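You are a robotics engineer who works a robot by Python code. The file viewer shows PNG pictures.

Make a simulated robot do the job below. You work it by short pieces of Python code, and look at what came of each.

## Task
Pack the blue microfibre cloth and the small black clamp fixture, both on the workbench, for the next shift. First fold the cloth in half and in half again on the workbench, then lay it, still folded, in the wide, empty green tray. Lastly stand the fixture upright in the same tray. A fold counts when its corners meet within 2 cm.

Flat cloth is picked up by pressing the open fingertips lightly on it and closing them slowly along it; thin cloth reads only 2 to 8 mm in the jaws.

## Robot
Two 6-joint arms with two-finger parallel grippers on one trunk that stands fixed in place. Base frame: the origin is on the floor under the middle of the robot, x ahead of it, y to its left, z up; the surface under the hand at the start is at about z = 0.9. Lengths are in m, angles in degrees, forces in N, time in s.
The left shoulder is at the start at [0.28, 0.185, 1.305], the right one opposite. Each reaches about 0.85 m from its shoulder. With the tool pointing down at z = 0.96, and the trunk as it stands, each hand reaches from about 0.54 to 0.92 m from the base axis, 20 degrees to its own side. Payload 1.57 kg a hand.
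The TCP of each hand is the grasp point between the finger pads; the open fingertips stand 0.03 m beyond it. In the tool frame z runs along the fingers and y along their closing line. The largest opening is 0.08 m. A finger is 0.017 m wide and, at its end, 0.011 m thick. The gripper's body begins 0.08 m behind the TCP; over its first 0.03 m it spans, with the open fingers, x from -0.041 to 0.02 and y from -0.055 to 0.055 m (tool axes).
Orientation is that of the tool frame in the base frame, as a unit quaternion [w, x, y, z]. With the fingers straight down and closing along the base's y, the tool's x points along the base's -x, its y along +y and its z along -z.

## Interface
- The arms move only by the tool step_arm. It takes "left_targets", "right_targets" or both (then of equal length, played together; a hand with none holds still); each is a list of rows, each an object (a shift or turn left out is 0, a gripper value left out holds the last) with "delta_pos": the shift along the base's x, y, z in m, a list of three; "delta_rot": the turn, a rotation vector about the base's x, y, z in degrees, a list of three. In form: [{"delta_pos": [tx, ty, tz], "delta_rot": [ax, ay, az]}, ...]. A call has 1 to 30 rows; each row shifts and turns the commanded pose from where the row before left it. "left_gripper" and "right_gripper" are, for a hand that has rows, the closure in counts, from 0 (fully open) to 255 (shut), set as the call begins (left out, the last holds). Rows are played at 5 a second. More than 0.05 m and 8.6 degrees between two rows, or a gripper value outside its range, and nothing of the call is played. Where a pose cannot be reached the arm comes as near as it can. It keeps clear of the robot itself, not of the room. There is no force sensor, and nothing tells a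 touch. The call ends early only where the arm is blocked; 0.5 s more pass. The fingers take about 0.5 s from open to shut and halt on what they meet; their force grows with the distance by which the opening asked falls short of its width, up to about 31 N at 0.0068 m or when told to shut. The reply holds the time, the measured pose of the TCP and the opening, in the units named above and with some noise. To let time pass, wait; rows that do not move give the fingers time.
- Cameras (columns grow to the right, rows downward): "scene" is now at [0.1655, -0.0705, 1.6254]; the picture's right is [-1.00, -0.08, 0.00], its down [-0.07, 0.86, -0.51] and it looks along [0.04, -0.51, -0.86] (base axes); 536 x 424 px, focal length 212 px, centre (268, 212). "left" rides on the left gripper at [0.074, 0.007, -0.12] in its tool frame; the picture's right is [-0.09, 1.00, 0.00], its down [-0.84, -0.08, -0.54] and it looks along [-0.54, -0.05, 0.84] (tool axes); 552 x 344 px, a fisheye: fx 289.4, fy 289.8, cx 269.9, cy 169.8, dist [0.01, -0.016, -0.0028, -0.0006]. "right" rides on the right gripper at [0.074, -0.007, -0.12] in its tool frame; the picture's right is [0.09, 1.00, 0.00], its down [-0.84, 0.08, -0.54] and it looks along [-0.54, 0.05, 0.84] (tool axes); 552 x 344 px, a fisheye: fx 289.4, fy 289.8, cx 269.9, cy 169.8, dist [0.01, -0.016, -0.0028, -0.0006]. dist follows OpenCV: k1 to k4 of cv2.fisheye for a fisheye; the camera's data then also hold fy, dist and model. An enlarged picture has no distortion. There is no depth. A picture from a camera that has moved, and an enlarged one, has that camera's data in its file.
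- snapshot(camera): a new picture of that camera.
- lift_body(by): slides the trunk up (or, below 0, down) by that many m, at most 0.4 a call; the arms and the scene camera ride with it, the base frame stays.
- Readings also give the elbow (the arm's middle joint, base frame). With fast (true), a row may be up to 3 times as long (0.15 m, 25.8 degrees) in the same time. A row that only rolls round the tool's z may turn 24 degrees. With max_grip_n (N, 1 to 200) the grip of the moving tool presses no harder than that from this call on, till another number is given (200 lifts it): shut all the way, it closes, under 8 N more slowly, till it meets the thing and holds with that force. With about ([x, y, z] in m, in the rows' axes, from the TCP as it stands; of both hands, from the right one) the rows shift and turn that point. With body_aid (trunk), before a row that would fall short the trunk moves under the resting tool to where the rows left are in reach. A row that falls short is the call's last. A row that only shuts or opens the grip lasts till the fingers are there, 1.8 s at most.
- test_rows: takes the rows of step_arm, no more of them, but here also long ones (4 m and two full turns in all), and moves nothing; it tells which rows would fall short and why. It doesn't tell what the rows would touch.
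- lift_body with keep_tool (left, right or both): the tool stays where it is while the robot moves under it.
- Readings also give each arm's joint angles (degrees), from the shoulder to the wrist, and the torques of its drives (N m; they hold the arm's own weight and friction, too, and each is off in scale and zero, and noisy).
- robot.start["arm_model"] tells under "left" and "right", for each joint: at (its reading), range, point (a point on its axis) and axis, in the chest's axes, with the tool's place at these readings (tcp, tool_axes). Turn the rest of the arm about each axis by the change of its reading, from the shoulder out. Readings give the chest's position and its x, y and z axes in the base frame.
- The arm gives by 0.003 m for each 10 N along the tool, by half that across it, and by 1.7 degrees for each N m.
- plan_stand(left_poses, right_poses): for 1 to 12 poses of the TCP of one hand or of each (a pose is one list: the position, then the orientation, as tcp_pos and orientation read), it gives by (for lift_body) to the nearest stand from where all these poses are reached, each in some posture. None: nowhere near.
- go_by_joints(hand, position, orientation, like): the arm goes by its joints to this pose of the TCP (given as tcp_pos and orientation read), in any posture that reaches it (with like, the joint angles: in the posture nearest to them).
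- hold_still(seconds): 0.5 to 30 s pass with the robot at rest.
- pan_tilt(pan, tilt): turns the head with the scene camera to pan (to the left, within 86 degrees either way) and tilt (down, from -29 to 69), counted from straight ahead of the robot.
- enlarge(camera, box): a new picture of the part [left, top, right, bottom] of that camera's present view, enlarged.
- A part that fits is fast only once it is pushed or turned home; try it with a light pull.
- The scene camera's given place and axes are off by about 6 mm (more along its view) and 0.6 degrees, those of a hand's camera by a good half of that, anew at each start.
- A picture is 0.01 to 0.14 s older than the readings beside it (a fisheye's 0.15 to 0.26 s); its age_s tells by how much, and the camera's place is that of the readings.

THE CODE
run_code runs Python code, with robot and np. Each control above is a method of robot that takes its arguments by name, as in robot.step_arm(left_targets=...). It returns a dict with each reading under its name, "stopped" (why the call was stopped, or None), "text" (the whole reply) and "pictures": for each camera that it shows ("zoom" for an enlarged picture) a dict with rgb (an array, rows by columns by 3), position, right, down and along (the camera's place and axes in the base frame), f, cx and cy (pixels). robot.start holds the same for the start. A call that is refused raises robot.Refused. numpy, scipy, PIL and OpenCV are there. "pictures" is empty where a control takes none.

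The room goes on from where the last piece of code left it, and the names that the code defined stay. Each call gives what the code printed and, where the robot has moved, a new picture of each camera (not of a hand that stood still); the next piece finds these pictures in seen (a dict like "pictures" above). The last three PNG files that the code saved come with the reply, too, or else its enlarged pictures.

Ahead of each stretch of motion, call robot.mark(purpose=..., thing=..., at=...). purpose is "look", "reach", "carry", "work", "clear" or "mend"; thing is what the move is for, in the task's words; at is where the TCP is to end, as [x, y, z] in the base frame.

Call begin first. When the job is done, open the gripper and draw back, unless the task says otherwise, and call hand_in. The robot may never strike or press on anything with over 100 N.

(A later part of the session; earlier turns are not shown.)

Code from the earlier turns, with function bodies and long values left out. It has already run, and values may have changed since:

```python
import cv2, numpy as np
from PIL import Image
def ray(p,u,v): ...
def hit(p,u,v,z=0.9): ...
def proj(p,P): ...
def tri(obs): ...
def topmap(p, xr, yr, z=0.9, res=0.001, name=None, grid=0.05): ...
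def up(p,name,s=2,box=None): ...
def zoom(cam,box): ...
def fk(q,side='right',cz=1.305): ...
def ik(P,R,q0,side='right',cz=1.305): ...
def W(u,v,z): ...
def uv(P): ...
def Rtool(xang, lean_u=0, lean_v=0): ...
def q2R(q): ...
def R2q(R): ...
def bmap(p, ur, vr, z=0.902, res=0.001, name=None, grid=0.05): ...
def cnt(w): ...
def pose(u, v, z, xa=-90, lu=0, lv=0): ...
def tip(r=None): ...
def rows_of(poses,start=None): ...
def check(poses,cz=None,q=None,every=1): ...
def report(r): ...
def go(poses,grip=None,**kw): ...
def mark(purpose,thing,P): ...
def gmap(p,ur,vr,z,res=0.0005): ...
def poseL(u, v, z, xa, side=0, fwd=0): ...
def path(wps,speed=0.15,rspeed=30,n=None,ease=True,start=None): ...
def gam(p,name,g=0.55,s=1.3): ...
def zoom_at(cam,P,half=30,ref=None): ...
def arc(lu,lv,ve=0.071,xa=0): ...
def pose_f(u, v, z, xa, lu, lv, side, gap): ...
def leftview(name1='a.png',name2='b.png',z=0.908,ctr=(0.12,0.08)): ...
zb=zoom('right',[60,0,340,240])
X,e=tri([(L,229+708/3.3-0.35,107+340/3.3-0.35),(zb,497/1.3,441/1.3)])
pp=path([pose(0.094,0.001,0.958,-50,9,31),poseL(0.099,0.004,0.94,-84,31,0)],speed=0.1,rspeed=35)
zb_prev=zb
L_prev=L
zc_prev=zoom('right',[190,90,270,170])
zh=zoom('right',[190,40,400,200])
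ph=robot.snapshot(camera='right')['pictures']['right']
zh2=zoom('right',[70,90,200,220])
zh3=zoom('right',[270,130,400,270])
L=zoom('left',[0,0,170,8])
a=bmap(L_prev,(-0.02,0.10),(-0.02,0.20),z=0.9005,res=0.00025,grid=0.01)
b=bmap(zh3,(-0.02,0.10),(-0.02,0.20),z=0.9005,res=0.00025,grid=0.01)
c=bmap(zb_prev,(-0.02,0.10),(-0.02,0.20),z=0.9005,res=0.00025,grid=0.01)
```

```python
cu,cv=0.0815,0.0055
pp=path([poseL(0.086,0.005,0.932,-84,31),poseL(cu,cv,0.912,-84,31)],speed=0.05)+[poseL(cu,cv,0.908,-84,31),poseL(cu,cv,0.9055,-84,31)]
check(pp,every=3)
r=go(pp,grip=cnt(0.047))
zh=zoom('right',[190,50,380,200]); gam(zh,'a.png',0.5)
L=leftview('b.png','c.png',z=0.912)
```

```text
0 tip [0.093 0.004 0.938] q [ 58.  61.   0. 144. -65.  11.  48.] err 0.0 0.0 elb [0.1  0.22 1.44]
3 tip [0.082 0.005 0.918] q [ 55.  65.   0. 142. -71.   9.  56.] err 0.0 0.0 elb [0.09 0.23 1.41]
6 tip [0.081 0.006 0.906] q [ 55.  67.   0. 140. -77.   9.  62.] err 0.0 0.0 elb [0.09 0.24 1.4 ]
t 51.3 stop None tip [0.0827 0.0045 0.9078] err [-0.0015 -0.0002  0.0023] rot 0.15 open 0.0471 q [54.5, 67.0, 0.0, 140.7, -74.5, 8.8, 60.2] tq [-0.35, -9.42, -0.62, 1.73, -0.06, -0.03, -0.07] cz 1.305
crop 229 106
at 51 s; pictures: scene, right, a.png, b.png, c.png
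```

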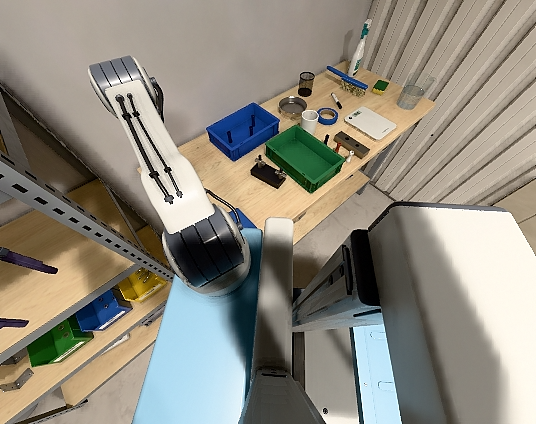

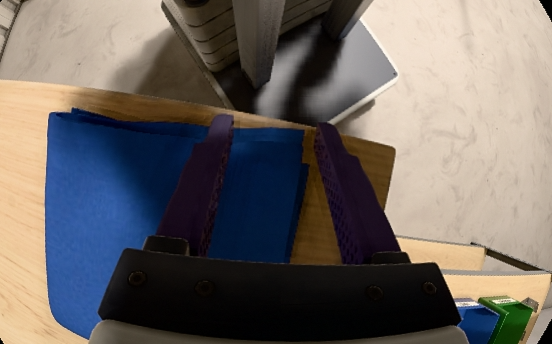

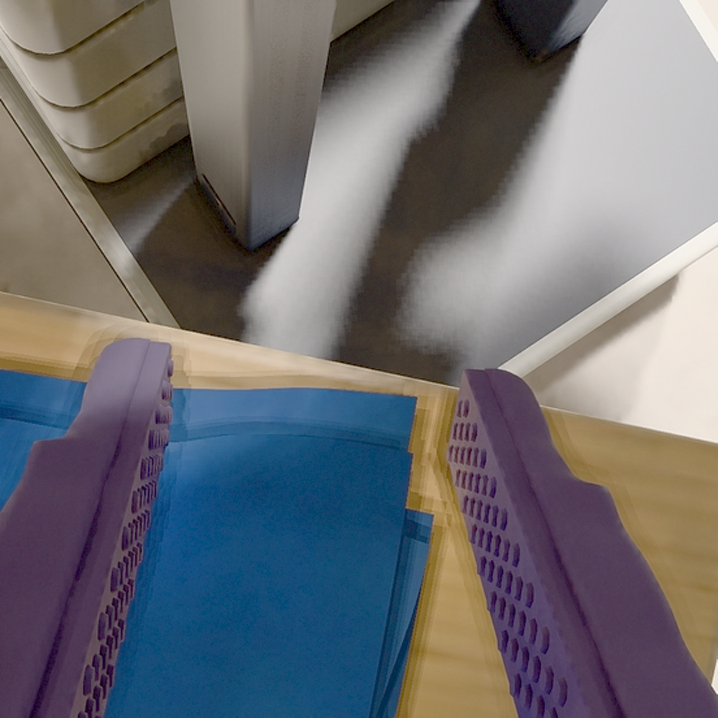

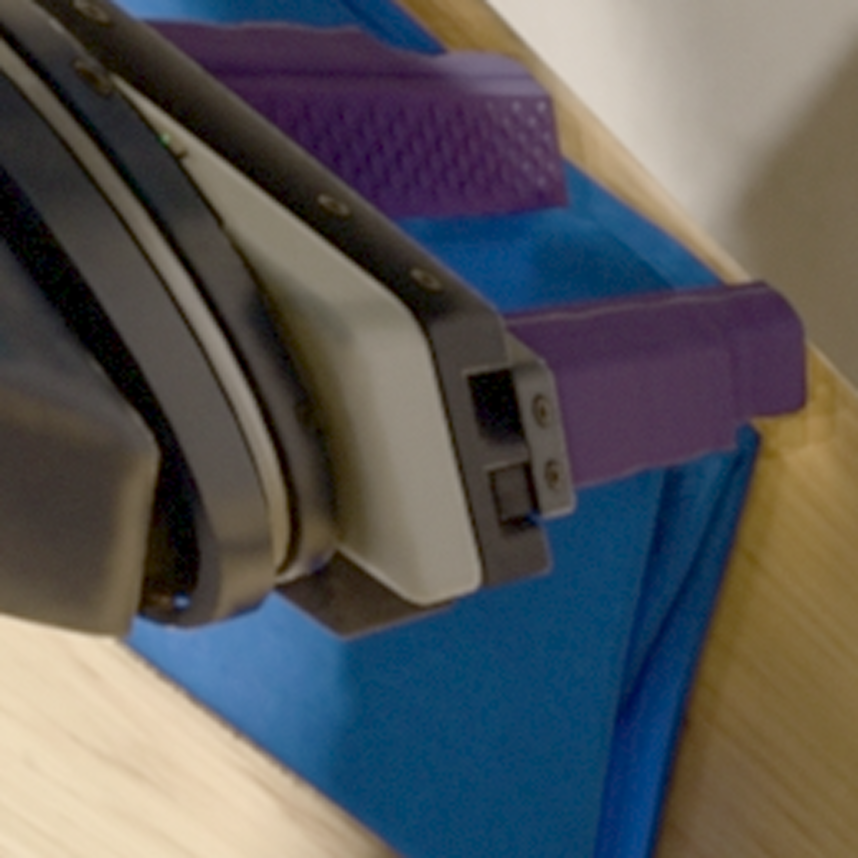

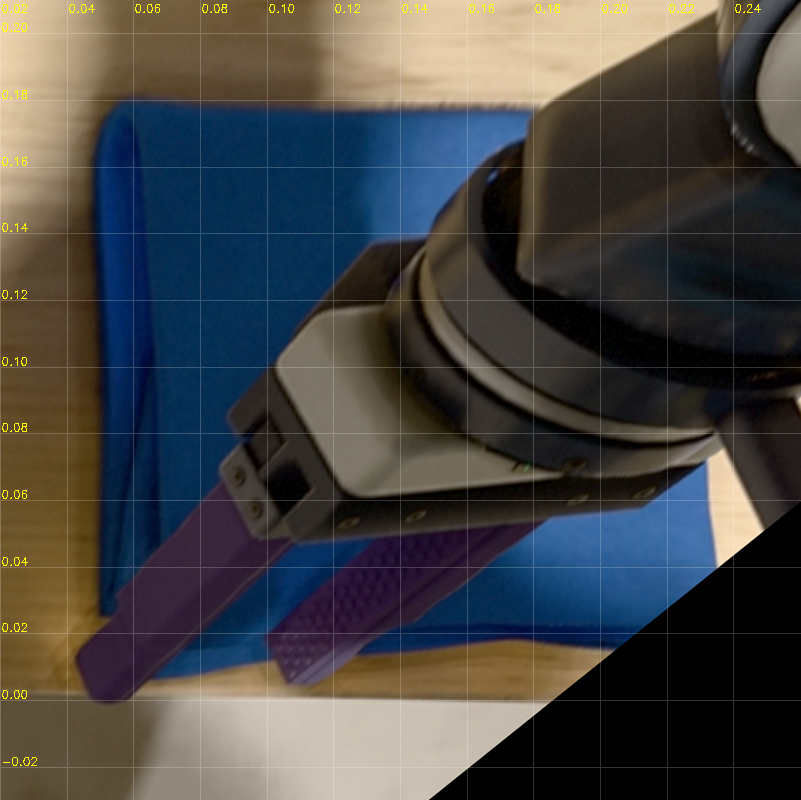

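```python
dx,dy=np.cos(np.radians(6)),np.sin(np.radians(6))
r=go([poseL(cu+d*dx,cv+d*dy+0.001,0.9058,-84,31) for d in (0.005,0.011,0.017,0.017,0.017)],grip=255,max_grip_n=25)
zh=zoom('right',[170,50,400,240]); gam(zh,'a.png',0.5)
L=leftview('b.png','c.png',z=0.912)
```

```text
t 52.8 stop None tip [0.0993 0.0092 0.9088] err [ 0.0001 -0.0013  0.003 ] rot 0.04 open 0.0062 q [58.8, 66.5, 0.0, 139.7, -72.8, 11.1, 54.6] tq [0.64, -10.6, -0.45, 2.37, 0.03, 0.08, -0.05] cz 1.305
crop 229 106
at 53 s; pictures: scene, right, a.png, b.png, c.png
```

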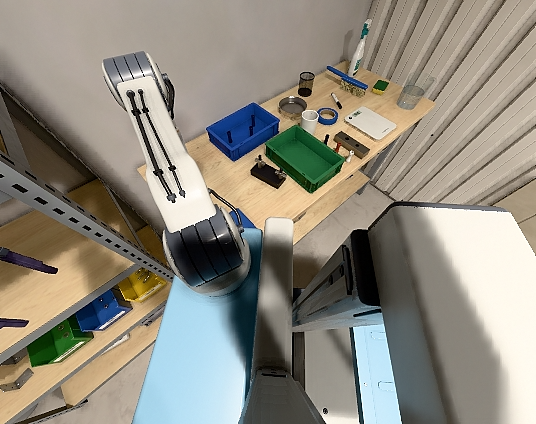

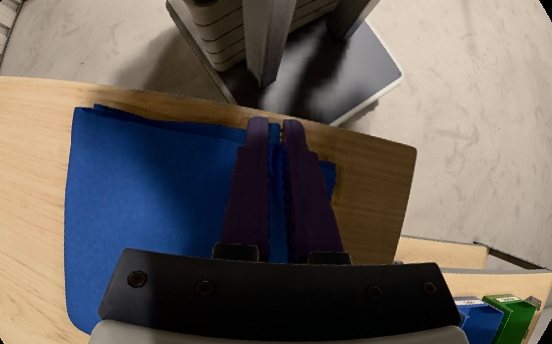

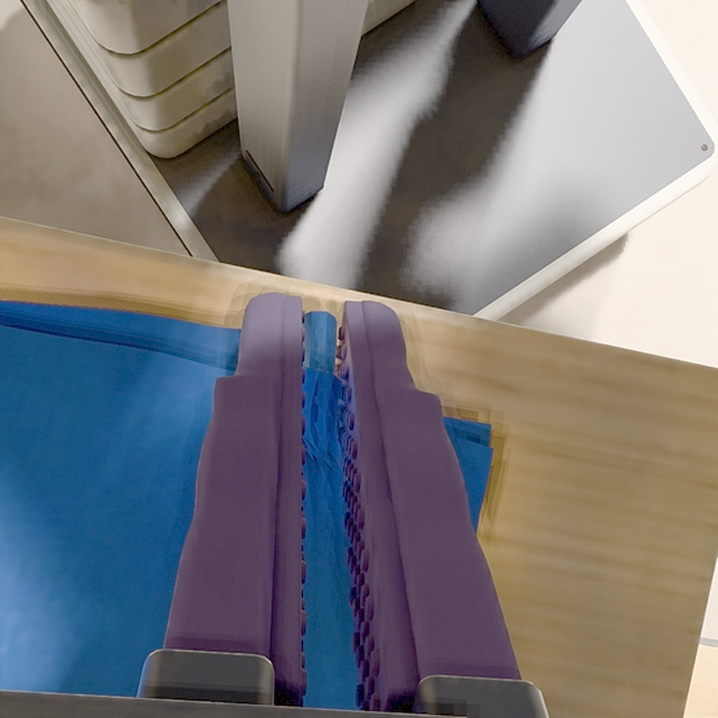

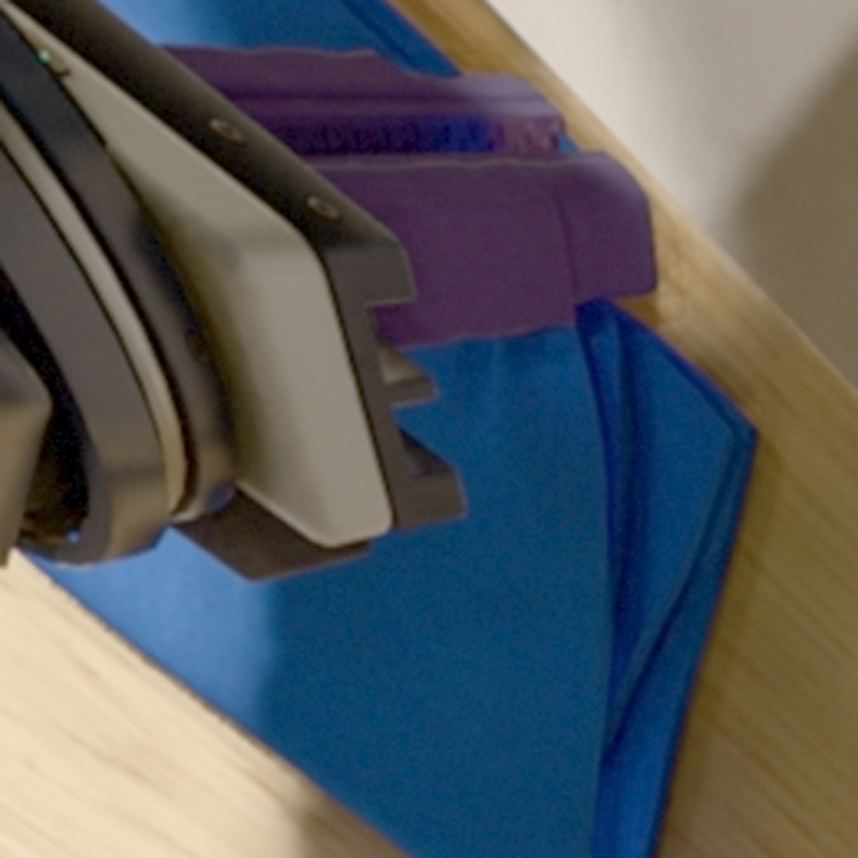

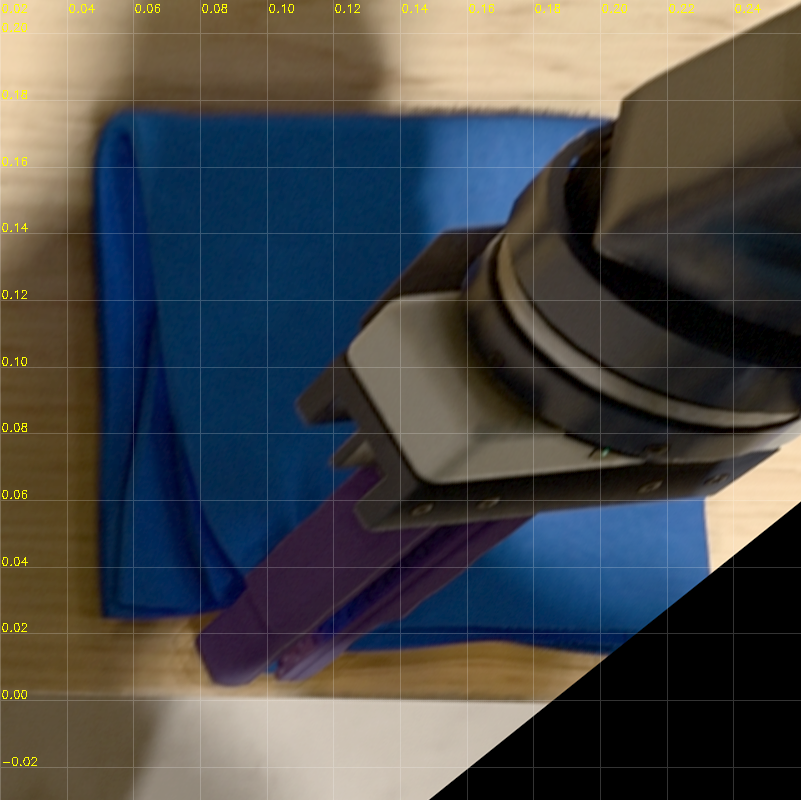

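```python
gu2,gv2=cu+0.017*dx,cv+0.017*dy+0.001
pp=path([poseL(gu2,gv2+0.003,0.922,-84,31),poseL(gu2,gv2+0.014,0.931,-84,31),poseL(gu2,gv2+0.028,0.933,-84,31)],speed=0.04)
r=go(pp)
zh=zoom('right',[40,50,400,344]); gam(zh,'a.png',0.5)
L=leftview('b.png','c.png',z=0.912)
```

```text
t 54.8 stop None tip [0.0989 0.0372 0.935 ] err [ 0.0003 -0.001   0.002 ] rot 0.11 open 0.0062 q [57.0, 59.4, 0.0, 138.4, -39.7, 15.2, 22.3] tq [0.54, -10.18, -0.49, 1.56, 0.02, 0.54, -0.04] cz 1.305
crop 229 107
at 55 s; pictures: scene, right, a.png, b.png, c.png
```

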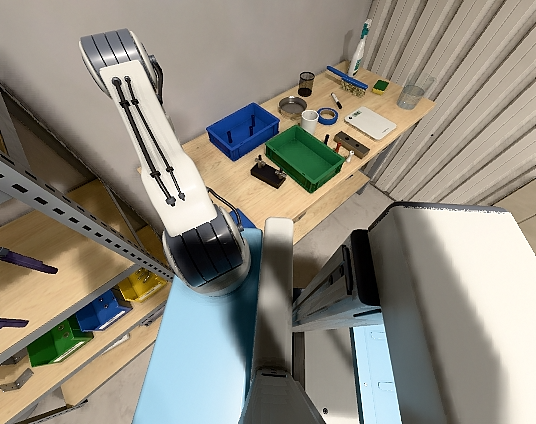

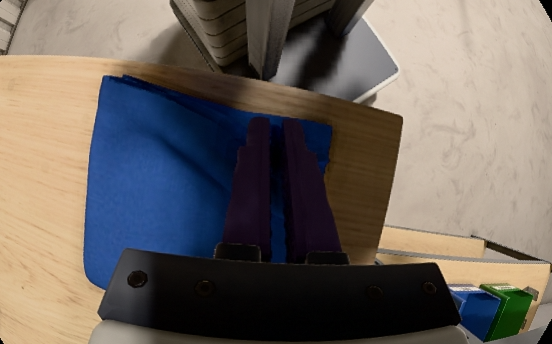

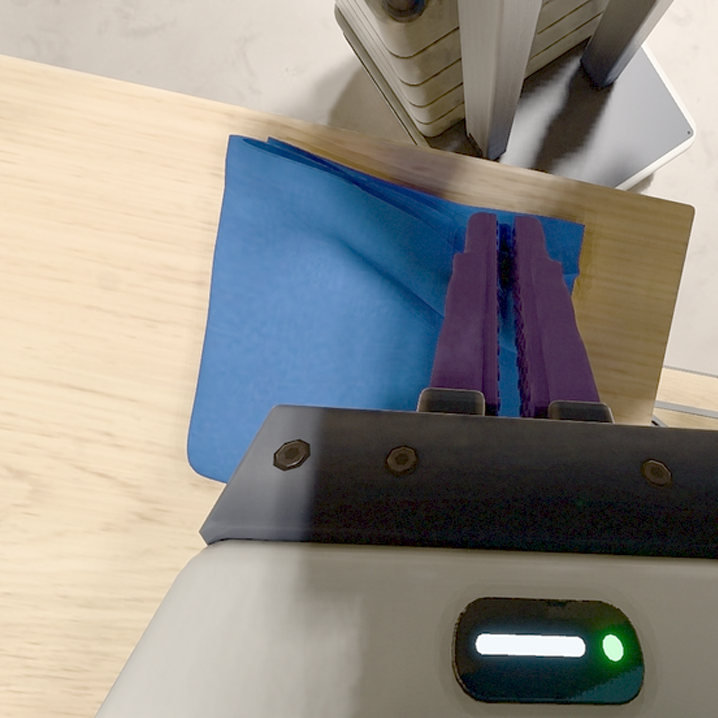

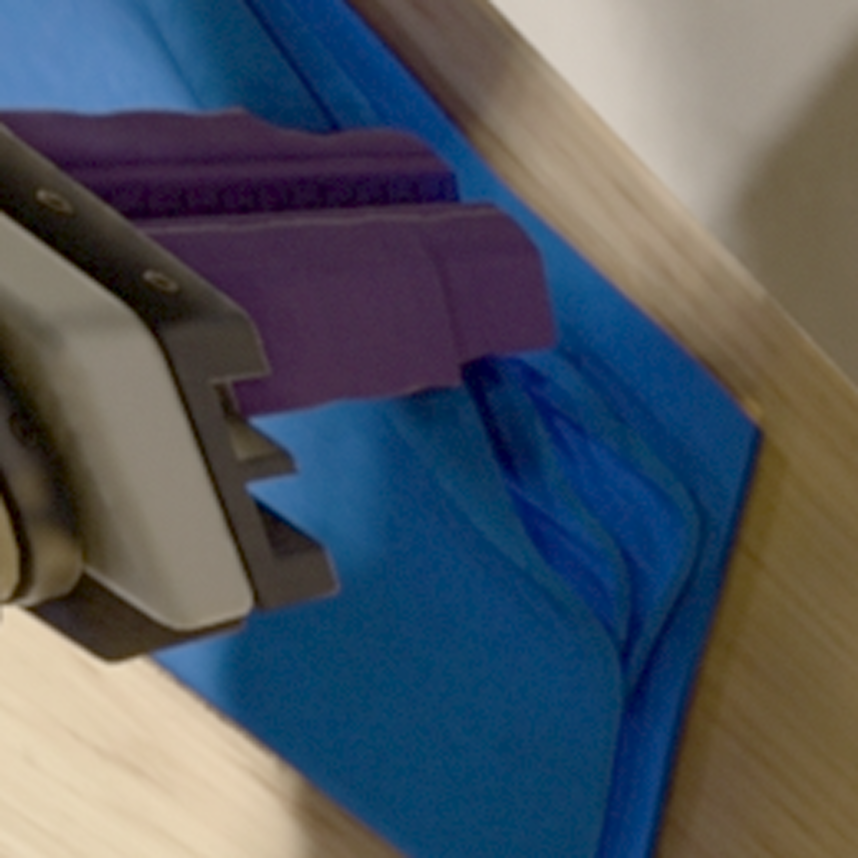

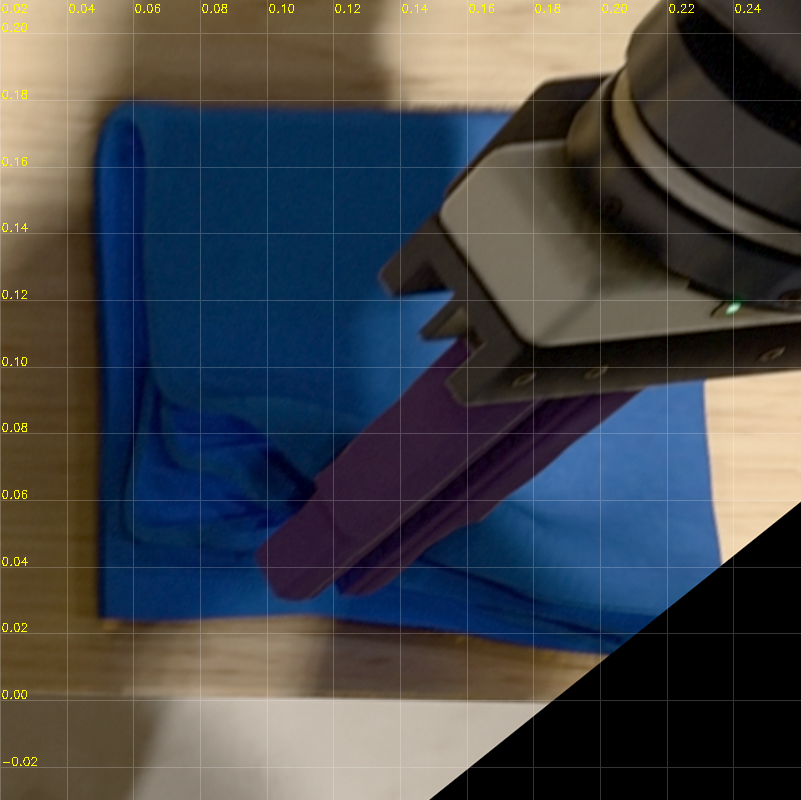

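```python
zh=zoom('right',[150,70,350,230]); gam(zh,'a.png',0.45,1.6)
zh=zoom('right',[235,100,345,210]); gam(zh,'b.png',0.45,1.6)
L2=zoom('left',[0,0,130,100])
im=(255*(L2['rgb']/255.)**0.5).astype(np.uint8)
c=proj(L2,W(0.10,0.05,0.915))[0].astype(int); x0,y0=max(0,c[0]-80),max(0,c[1]-80)
Image.fromarray(cv2.resize(im[y0:y0+160,x0:x0+160],None,fx=5.5,fy=5.5,interpolation=cv2.INTER_CUBIC)).save('c.png')
```

```text
at 55 s; pictures: a.png, b.png, c.png
```

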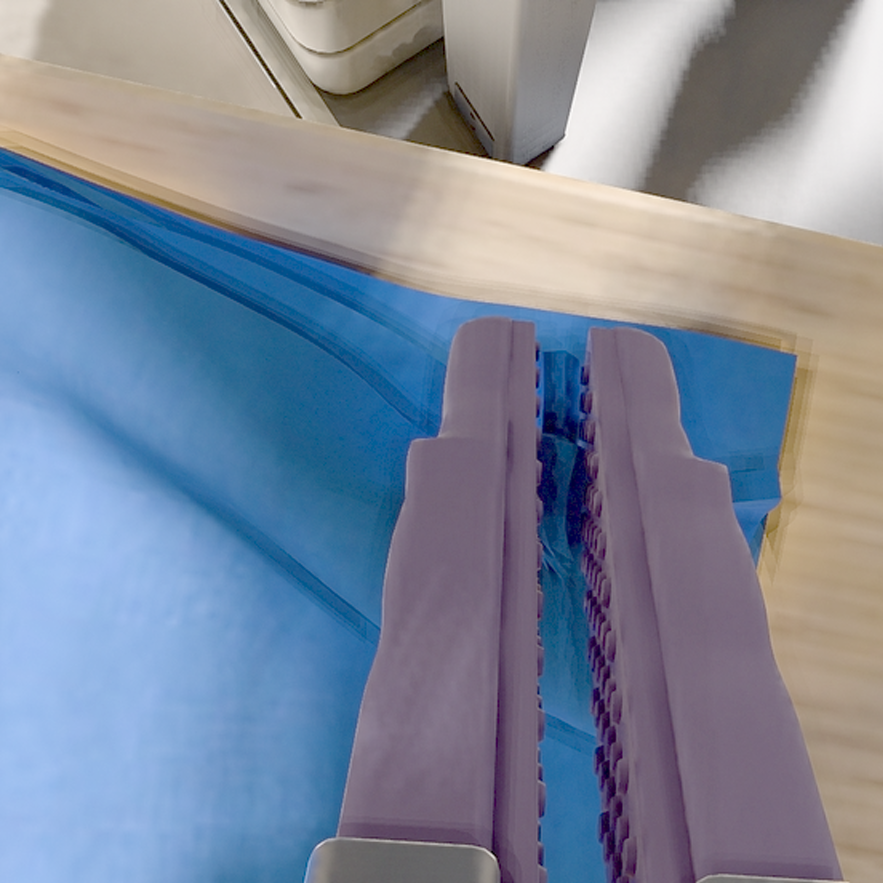

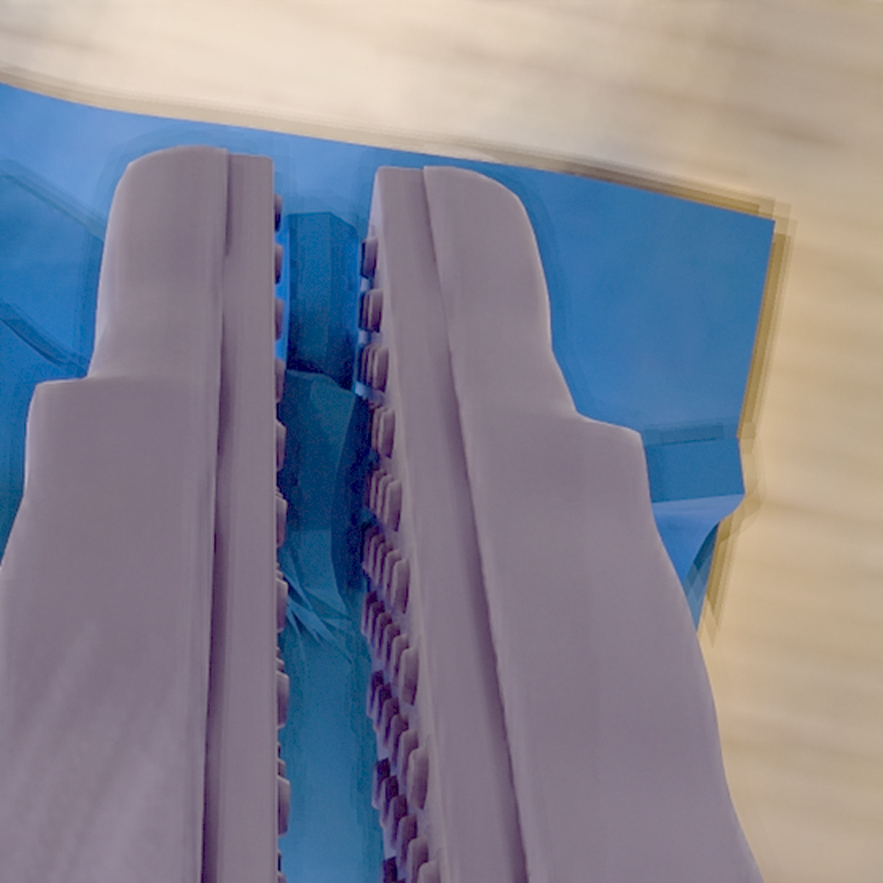

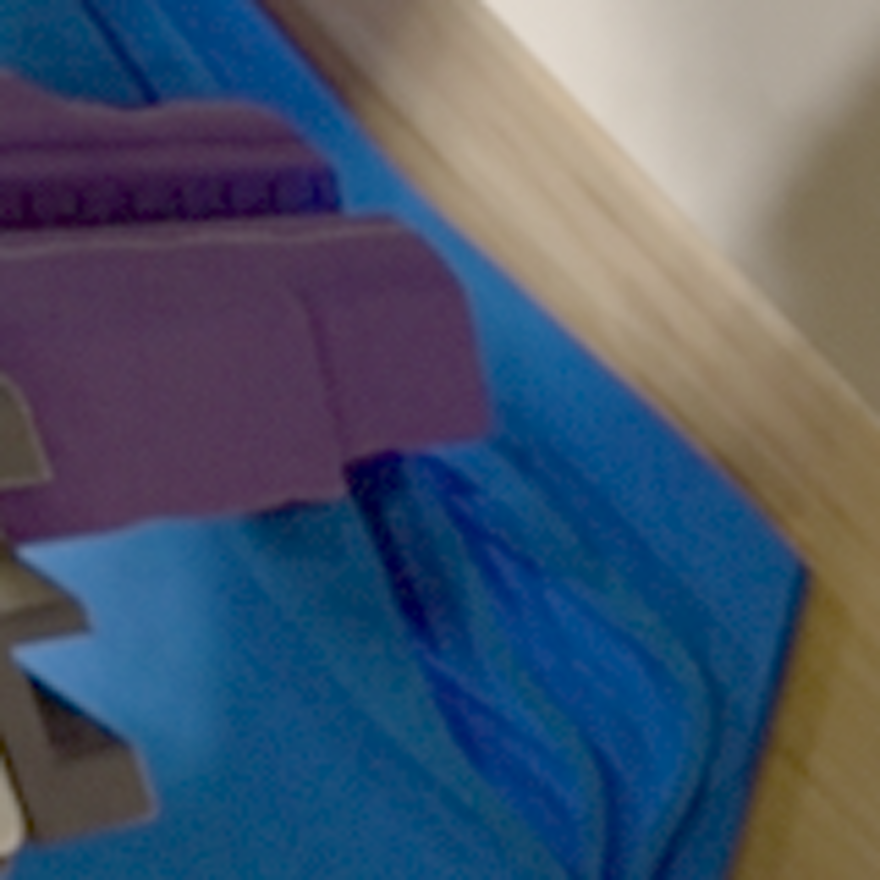

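```python
pp=path([poseL(gu2,gv2+0.012,0.927,-84,31),poseL(gu2,gv2+0.001,0.916,-84,31),poseL(gu2,gv2-0.001,0.911,-84,31)],speed=0.04)
r=go(pp)
r=go([poseL(gu2-0.003,gv2-0.003,0.912,-84,31),poseL(gu2-0.005,gv2-0.006,0.913,-84,31),poseL(gu2-0.005,gv2-0.006,0.913,-84,31)],grip=cnt(0.02))
zh=zoom('right',[190,70,370,230]); gam(zh,'a.png',0.45,1.5)
L=leftview('b.png','c.png',z=0.912)
```

```text
t 56.6 stop None tip [0.0983 0.0079 0.9123] err [ 0.0005 -0.0005  0.0013] rot 0.16 open 0.0062 q [58.9, 65.7, 0.0, 140.4, -72.7, 11.0, 54.4] tq [0.43, -9.87, -0.58, 2.35, 0.08, 0.39, -0.03] cz 1.305
t 57.6 stop None tip [0.0941 0.0018 0.9164] err [-0.0009 -0.0002  0.0034] rot 0.16 open 0.0197 q [57.9, 65.6, 0.0, 141.8, -78.2, 10.3, 60.9] tq [0.35, -9.85, -0.55, 2.72, 0.13, 0.24, -0.05] cz 1.305
crop 229 107
at 58 s; pictures: scene, right, a.png, b.png, c.png
```

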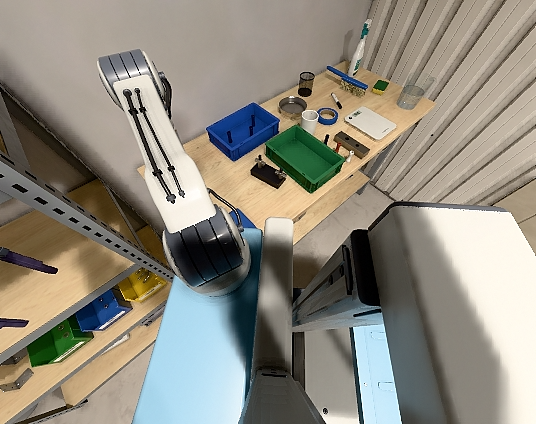

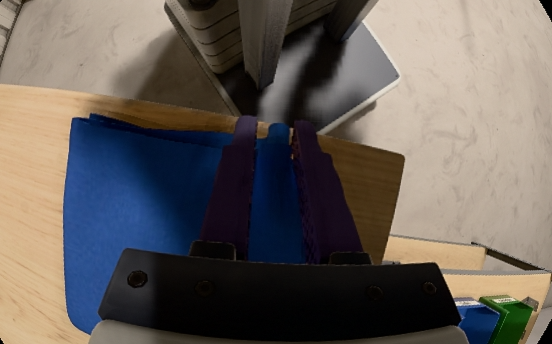

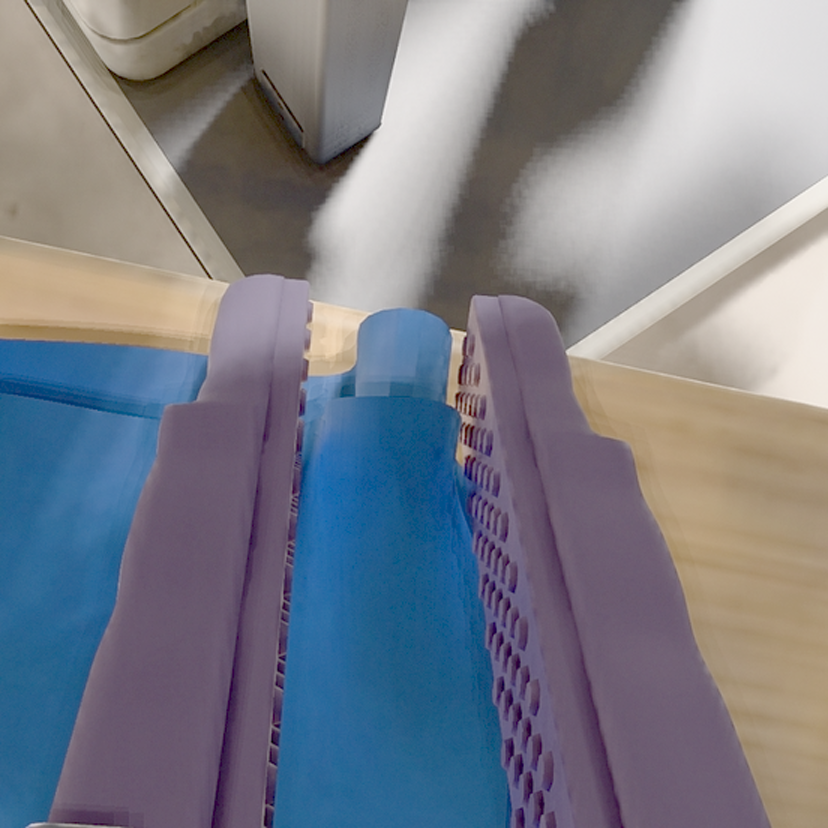

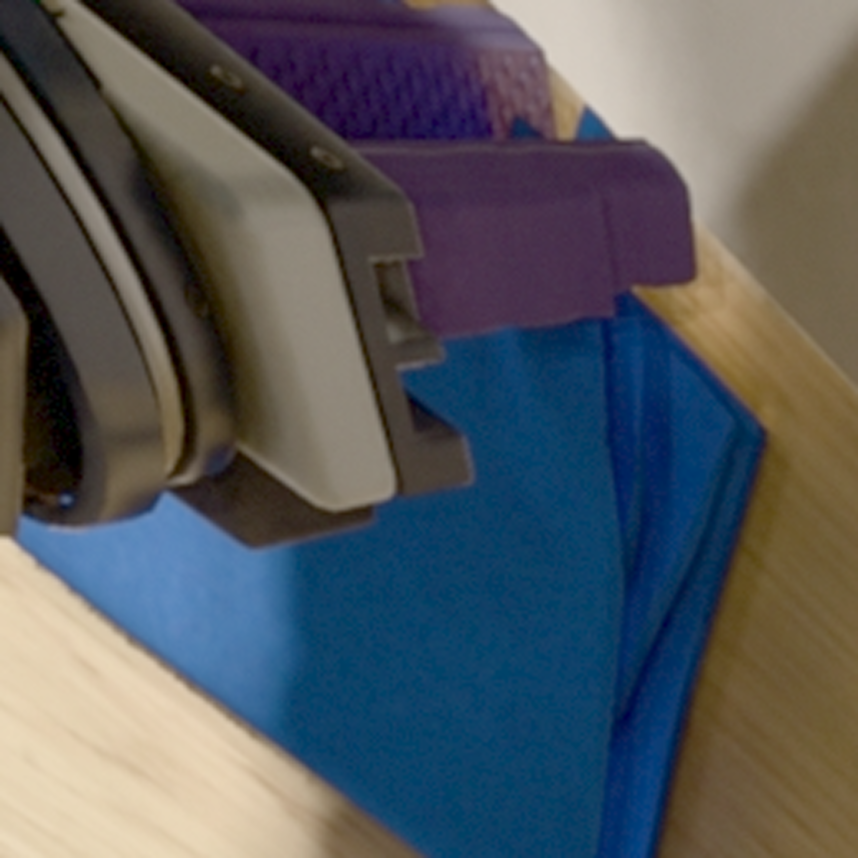

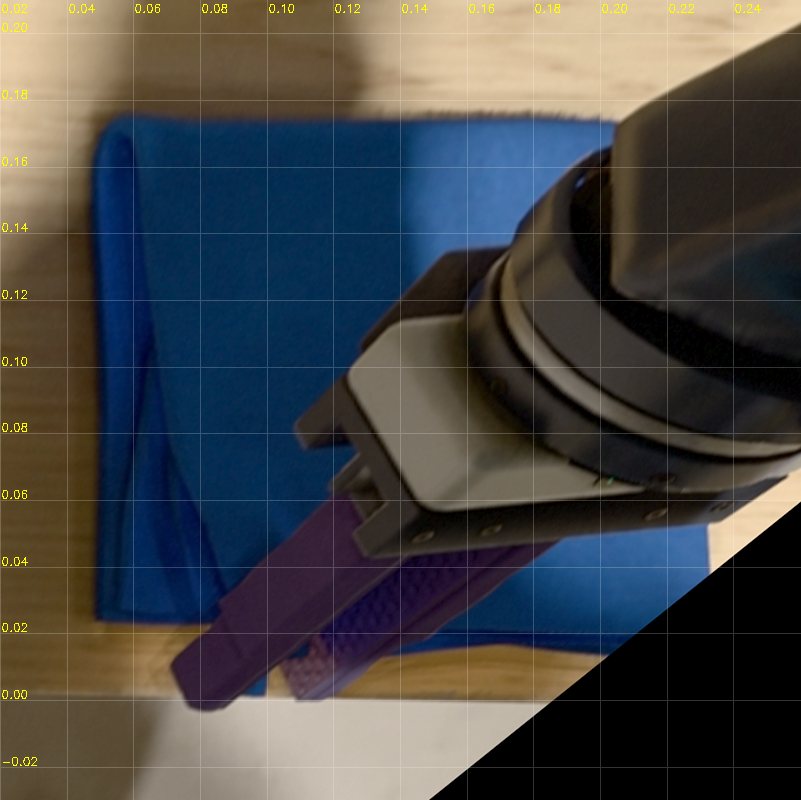

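```python
gu3,gv3=gu2-0.0055,gv2-0.0065
r=go([poseL(gu3,gv3,0.9135,-84,31)]*3,grip=255,max_grip_n=25)
zh=zoom('right',[190,70,370,230]); gam(zh,'a.png',0.45,1.2)
pp=path([poseL(gu3+0.001,gv3+0.005,0.932,-84,31),poseL(gu3+0.003,gv3+0.018,0.955,-84,31)],speed=0.05)
r=go(pp)
L=leftview('b.png','c.png',z=0.912)
```

```text
t 58.8 stop None tip [0.0931 0.0018 0.9142] err [-0.0001 -0.0002  0.0007] rot 0.2 open 0.0053 q [57.8, 65.6, 0.0, 141.9, -78.4, 10.2, 61.2] tq [0.04, -9.71, -0.69, 2.84, 0.16, 0.19, -0.07] cz 1.305
t 60.6 stop None tip [0.0964 0.0195 0.9563] err [-0.0005 -0.0003  0.0013] rot 0.2 open 0.0053 q [57.5, 55.5, 0.0, 143.6, -43.4, 14.4, 25.8] tq [0.43, -10.34, -0.45, 1.76, 0.22, 0.56, -0.11] cz 1.305
crop 229 107
at 61 s; pictures: scene, right, a.png, b.png, c.png
```

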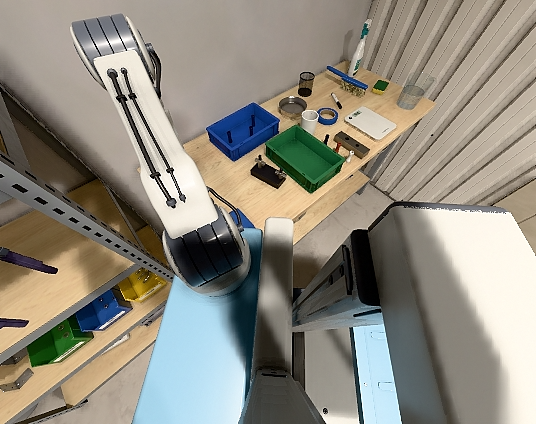

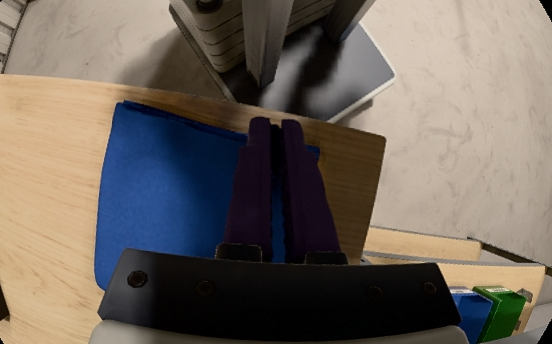

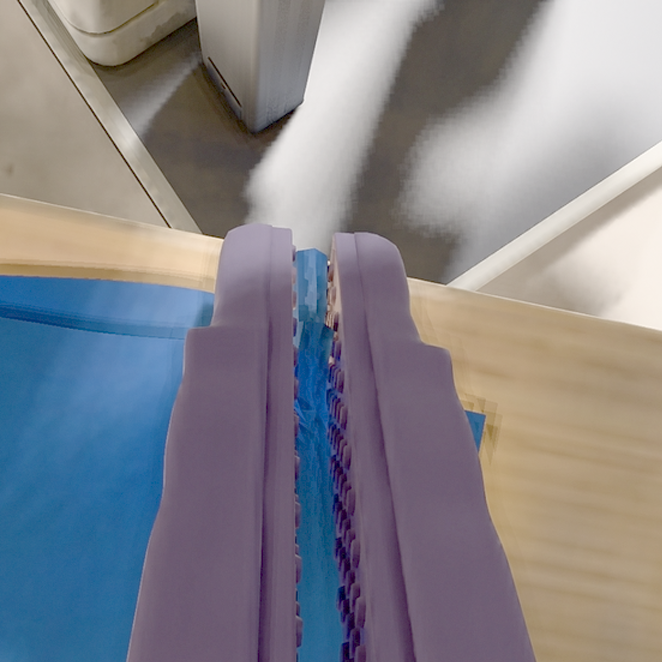

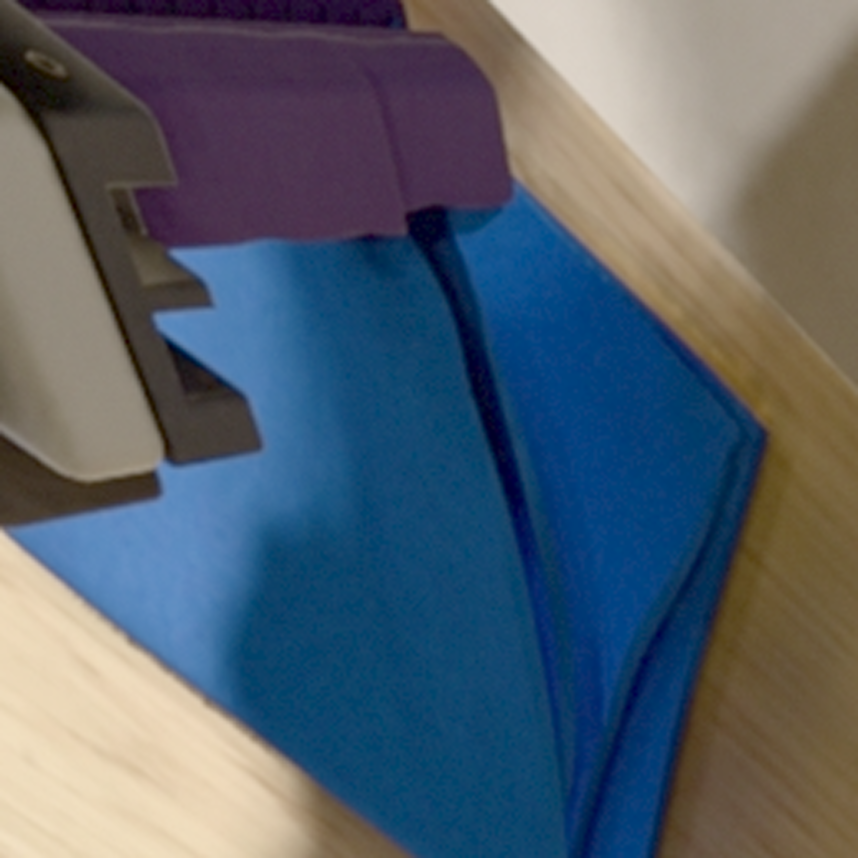

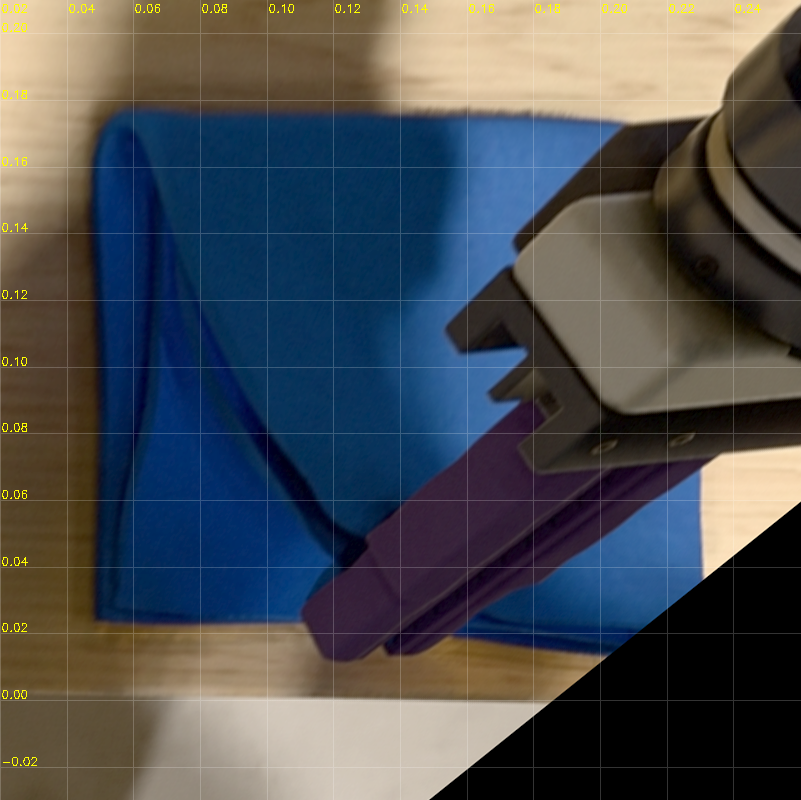

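```python
pp=path([poseL(0.101,0.042,0.98,-84,30),poseL(0.108,0.078,1.005,-84,28)],speed=0.06)
check(pp,every=3)
r=go(pp)
zh=zoom('right',[60,20,400,300]); gam(zh,'a.png',0.5,1.3)
L=leftview('b.png','c.png',z=0.912)
```

```text
0 tip [0.097 0.024 0.96 ] q [ 58.  54.   0. 143. -41.  15.  23.] err 0.0 0.0 elb [0.1  0.21 1.47]
3 tip [0.102 0.046 0.983] q [ 58.  48.   0. 142. -29.  20.  10.] err 0.0 0.0 elb [0.09 0.19 1.5 ]
6 tip [0.107 0.072 1.002] q [ 58.  44.   0. 139. -22.  26.   2.] err 0.0 0.0 elb [0.09 0.17 1.52]
7 tip [0.108 0.078 1.005] q [ 58.  43.   0. 139. -21.  27.   1.] err 0.0 0.0 elb [0.09 0.17 1.52]
t 62.6 stop None tip [0.1073 0.0774 1.007 ] err [0.0002 0.0008 0.0019] rot 0.44 open 0.0053 q [57.8, 42.5, 0.0, 138.6, -20.3, 27.4, 0.8] tq [-0.42, -10.4, -0.46, 0.1, 0.16, 0.61, -0.11] cz 1.305
crop 229 107
at 63 s; pictures: scene, right, a.png, b.png, c.png
```

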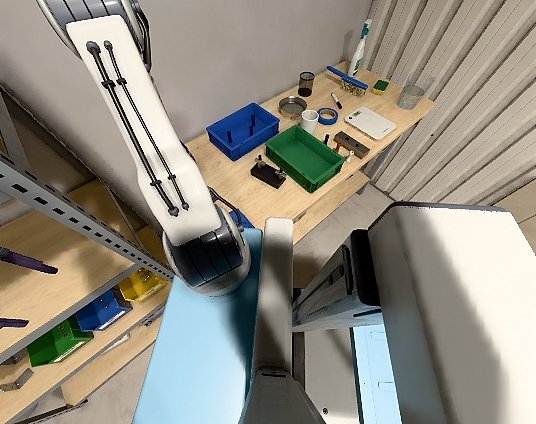

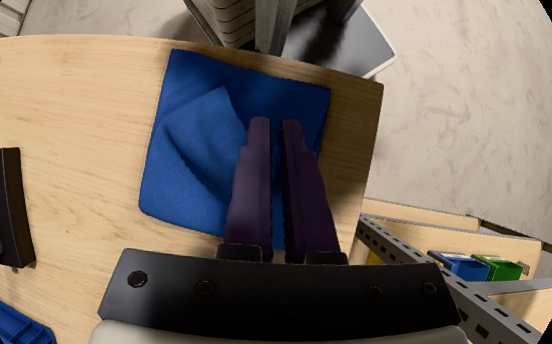

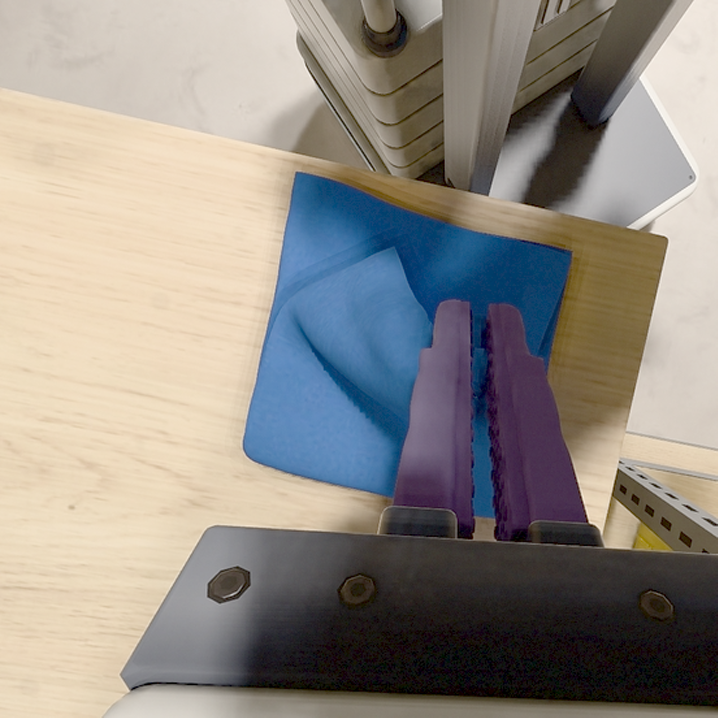

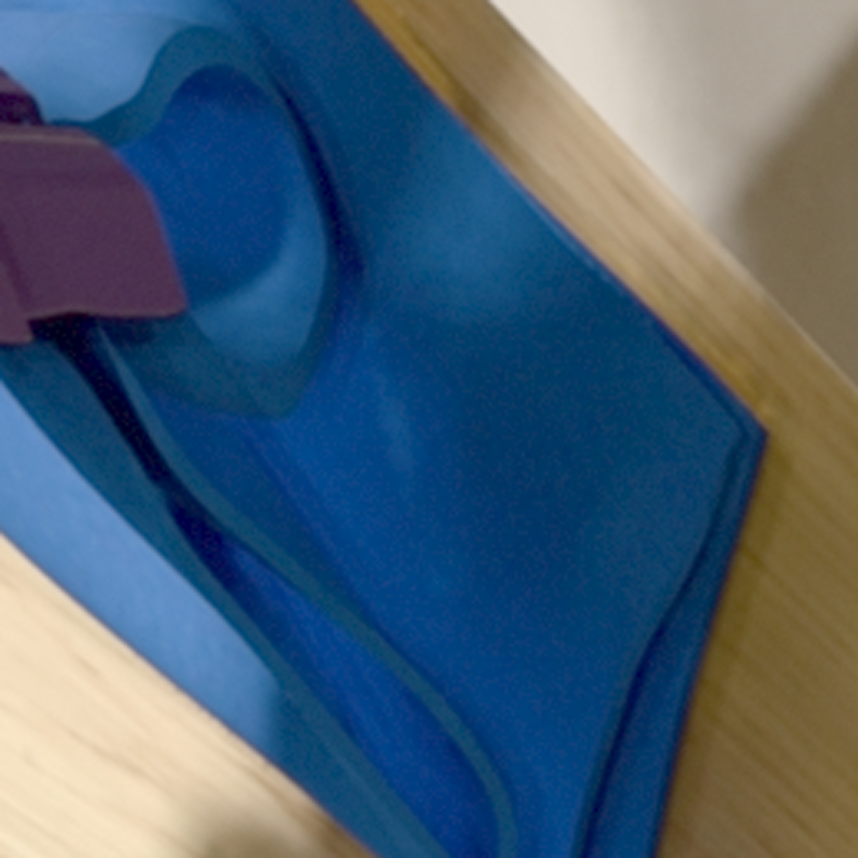

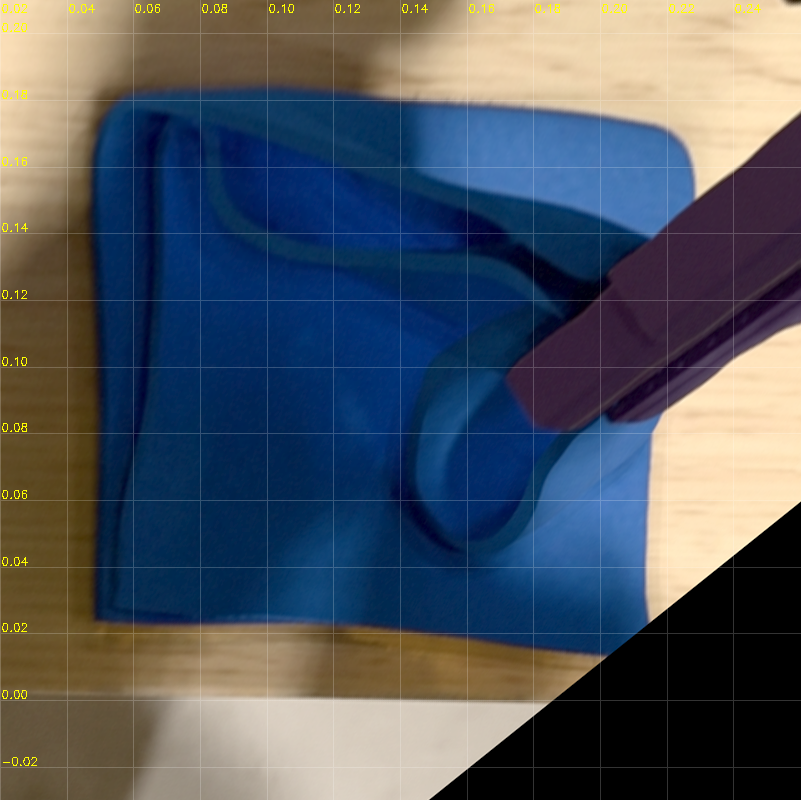

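```python
pp=path([poseL(0.118,0.103,1.03,-84,26),poseL(0.137,0.088,1.008,-84,26),poseL(0.136,0.062,0.98,-84,27)],speed=0.06)
check(pp,every=4)
r=go(pp)
zh=zoom('right',[60,20,400,300]); gam(zh,'a.png',0.5,1.3)
L=leftview('b.png','c.png',z=0.912)
```

```text
0 tip [0.109 0.086 1.013] q [ 58.  41.   0. 138. -19.  29.  -1.] err 0.0 0.0 elb [0.09 0.16 1.53]
4 tip [0.124 0.101 1.026] q [ 60.  38.   0. 136. -19.  32.  -4.] err 0.0 0.0 elb [0.09 0.15 1.54]
8 tip [0.137 0.073 0.991] q [ 64.  45.   0. 138. -30.  23.   4.] err 0.0 0.0 elb [0.12 0.17 1.51]
10 tip [0.136 0.062 0.98 ] q [ 65.  48.   0. 139. -35.  21.   9.] err 0.0 0.0 elb [0.12 0.18 1.5 ]
t 65.4 stop None tip [0.1366 0.0626 0.9809] err [-0.0001 -0.0008  0.001 ] rot 0.1 open 0.0053 q [65.1, 47.2, 0.0, 139.5, -34.3, 21.1, 8.1] tq [0.08, -9.93, -0.65, 0.79, 0.02, 0.36, -0.02] cz 1.305
crop 229 106
at 65 s; pictures: scene, right, a.png, b.png, c.png
```

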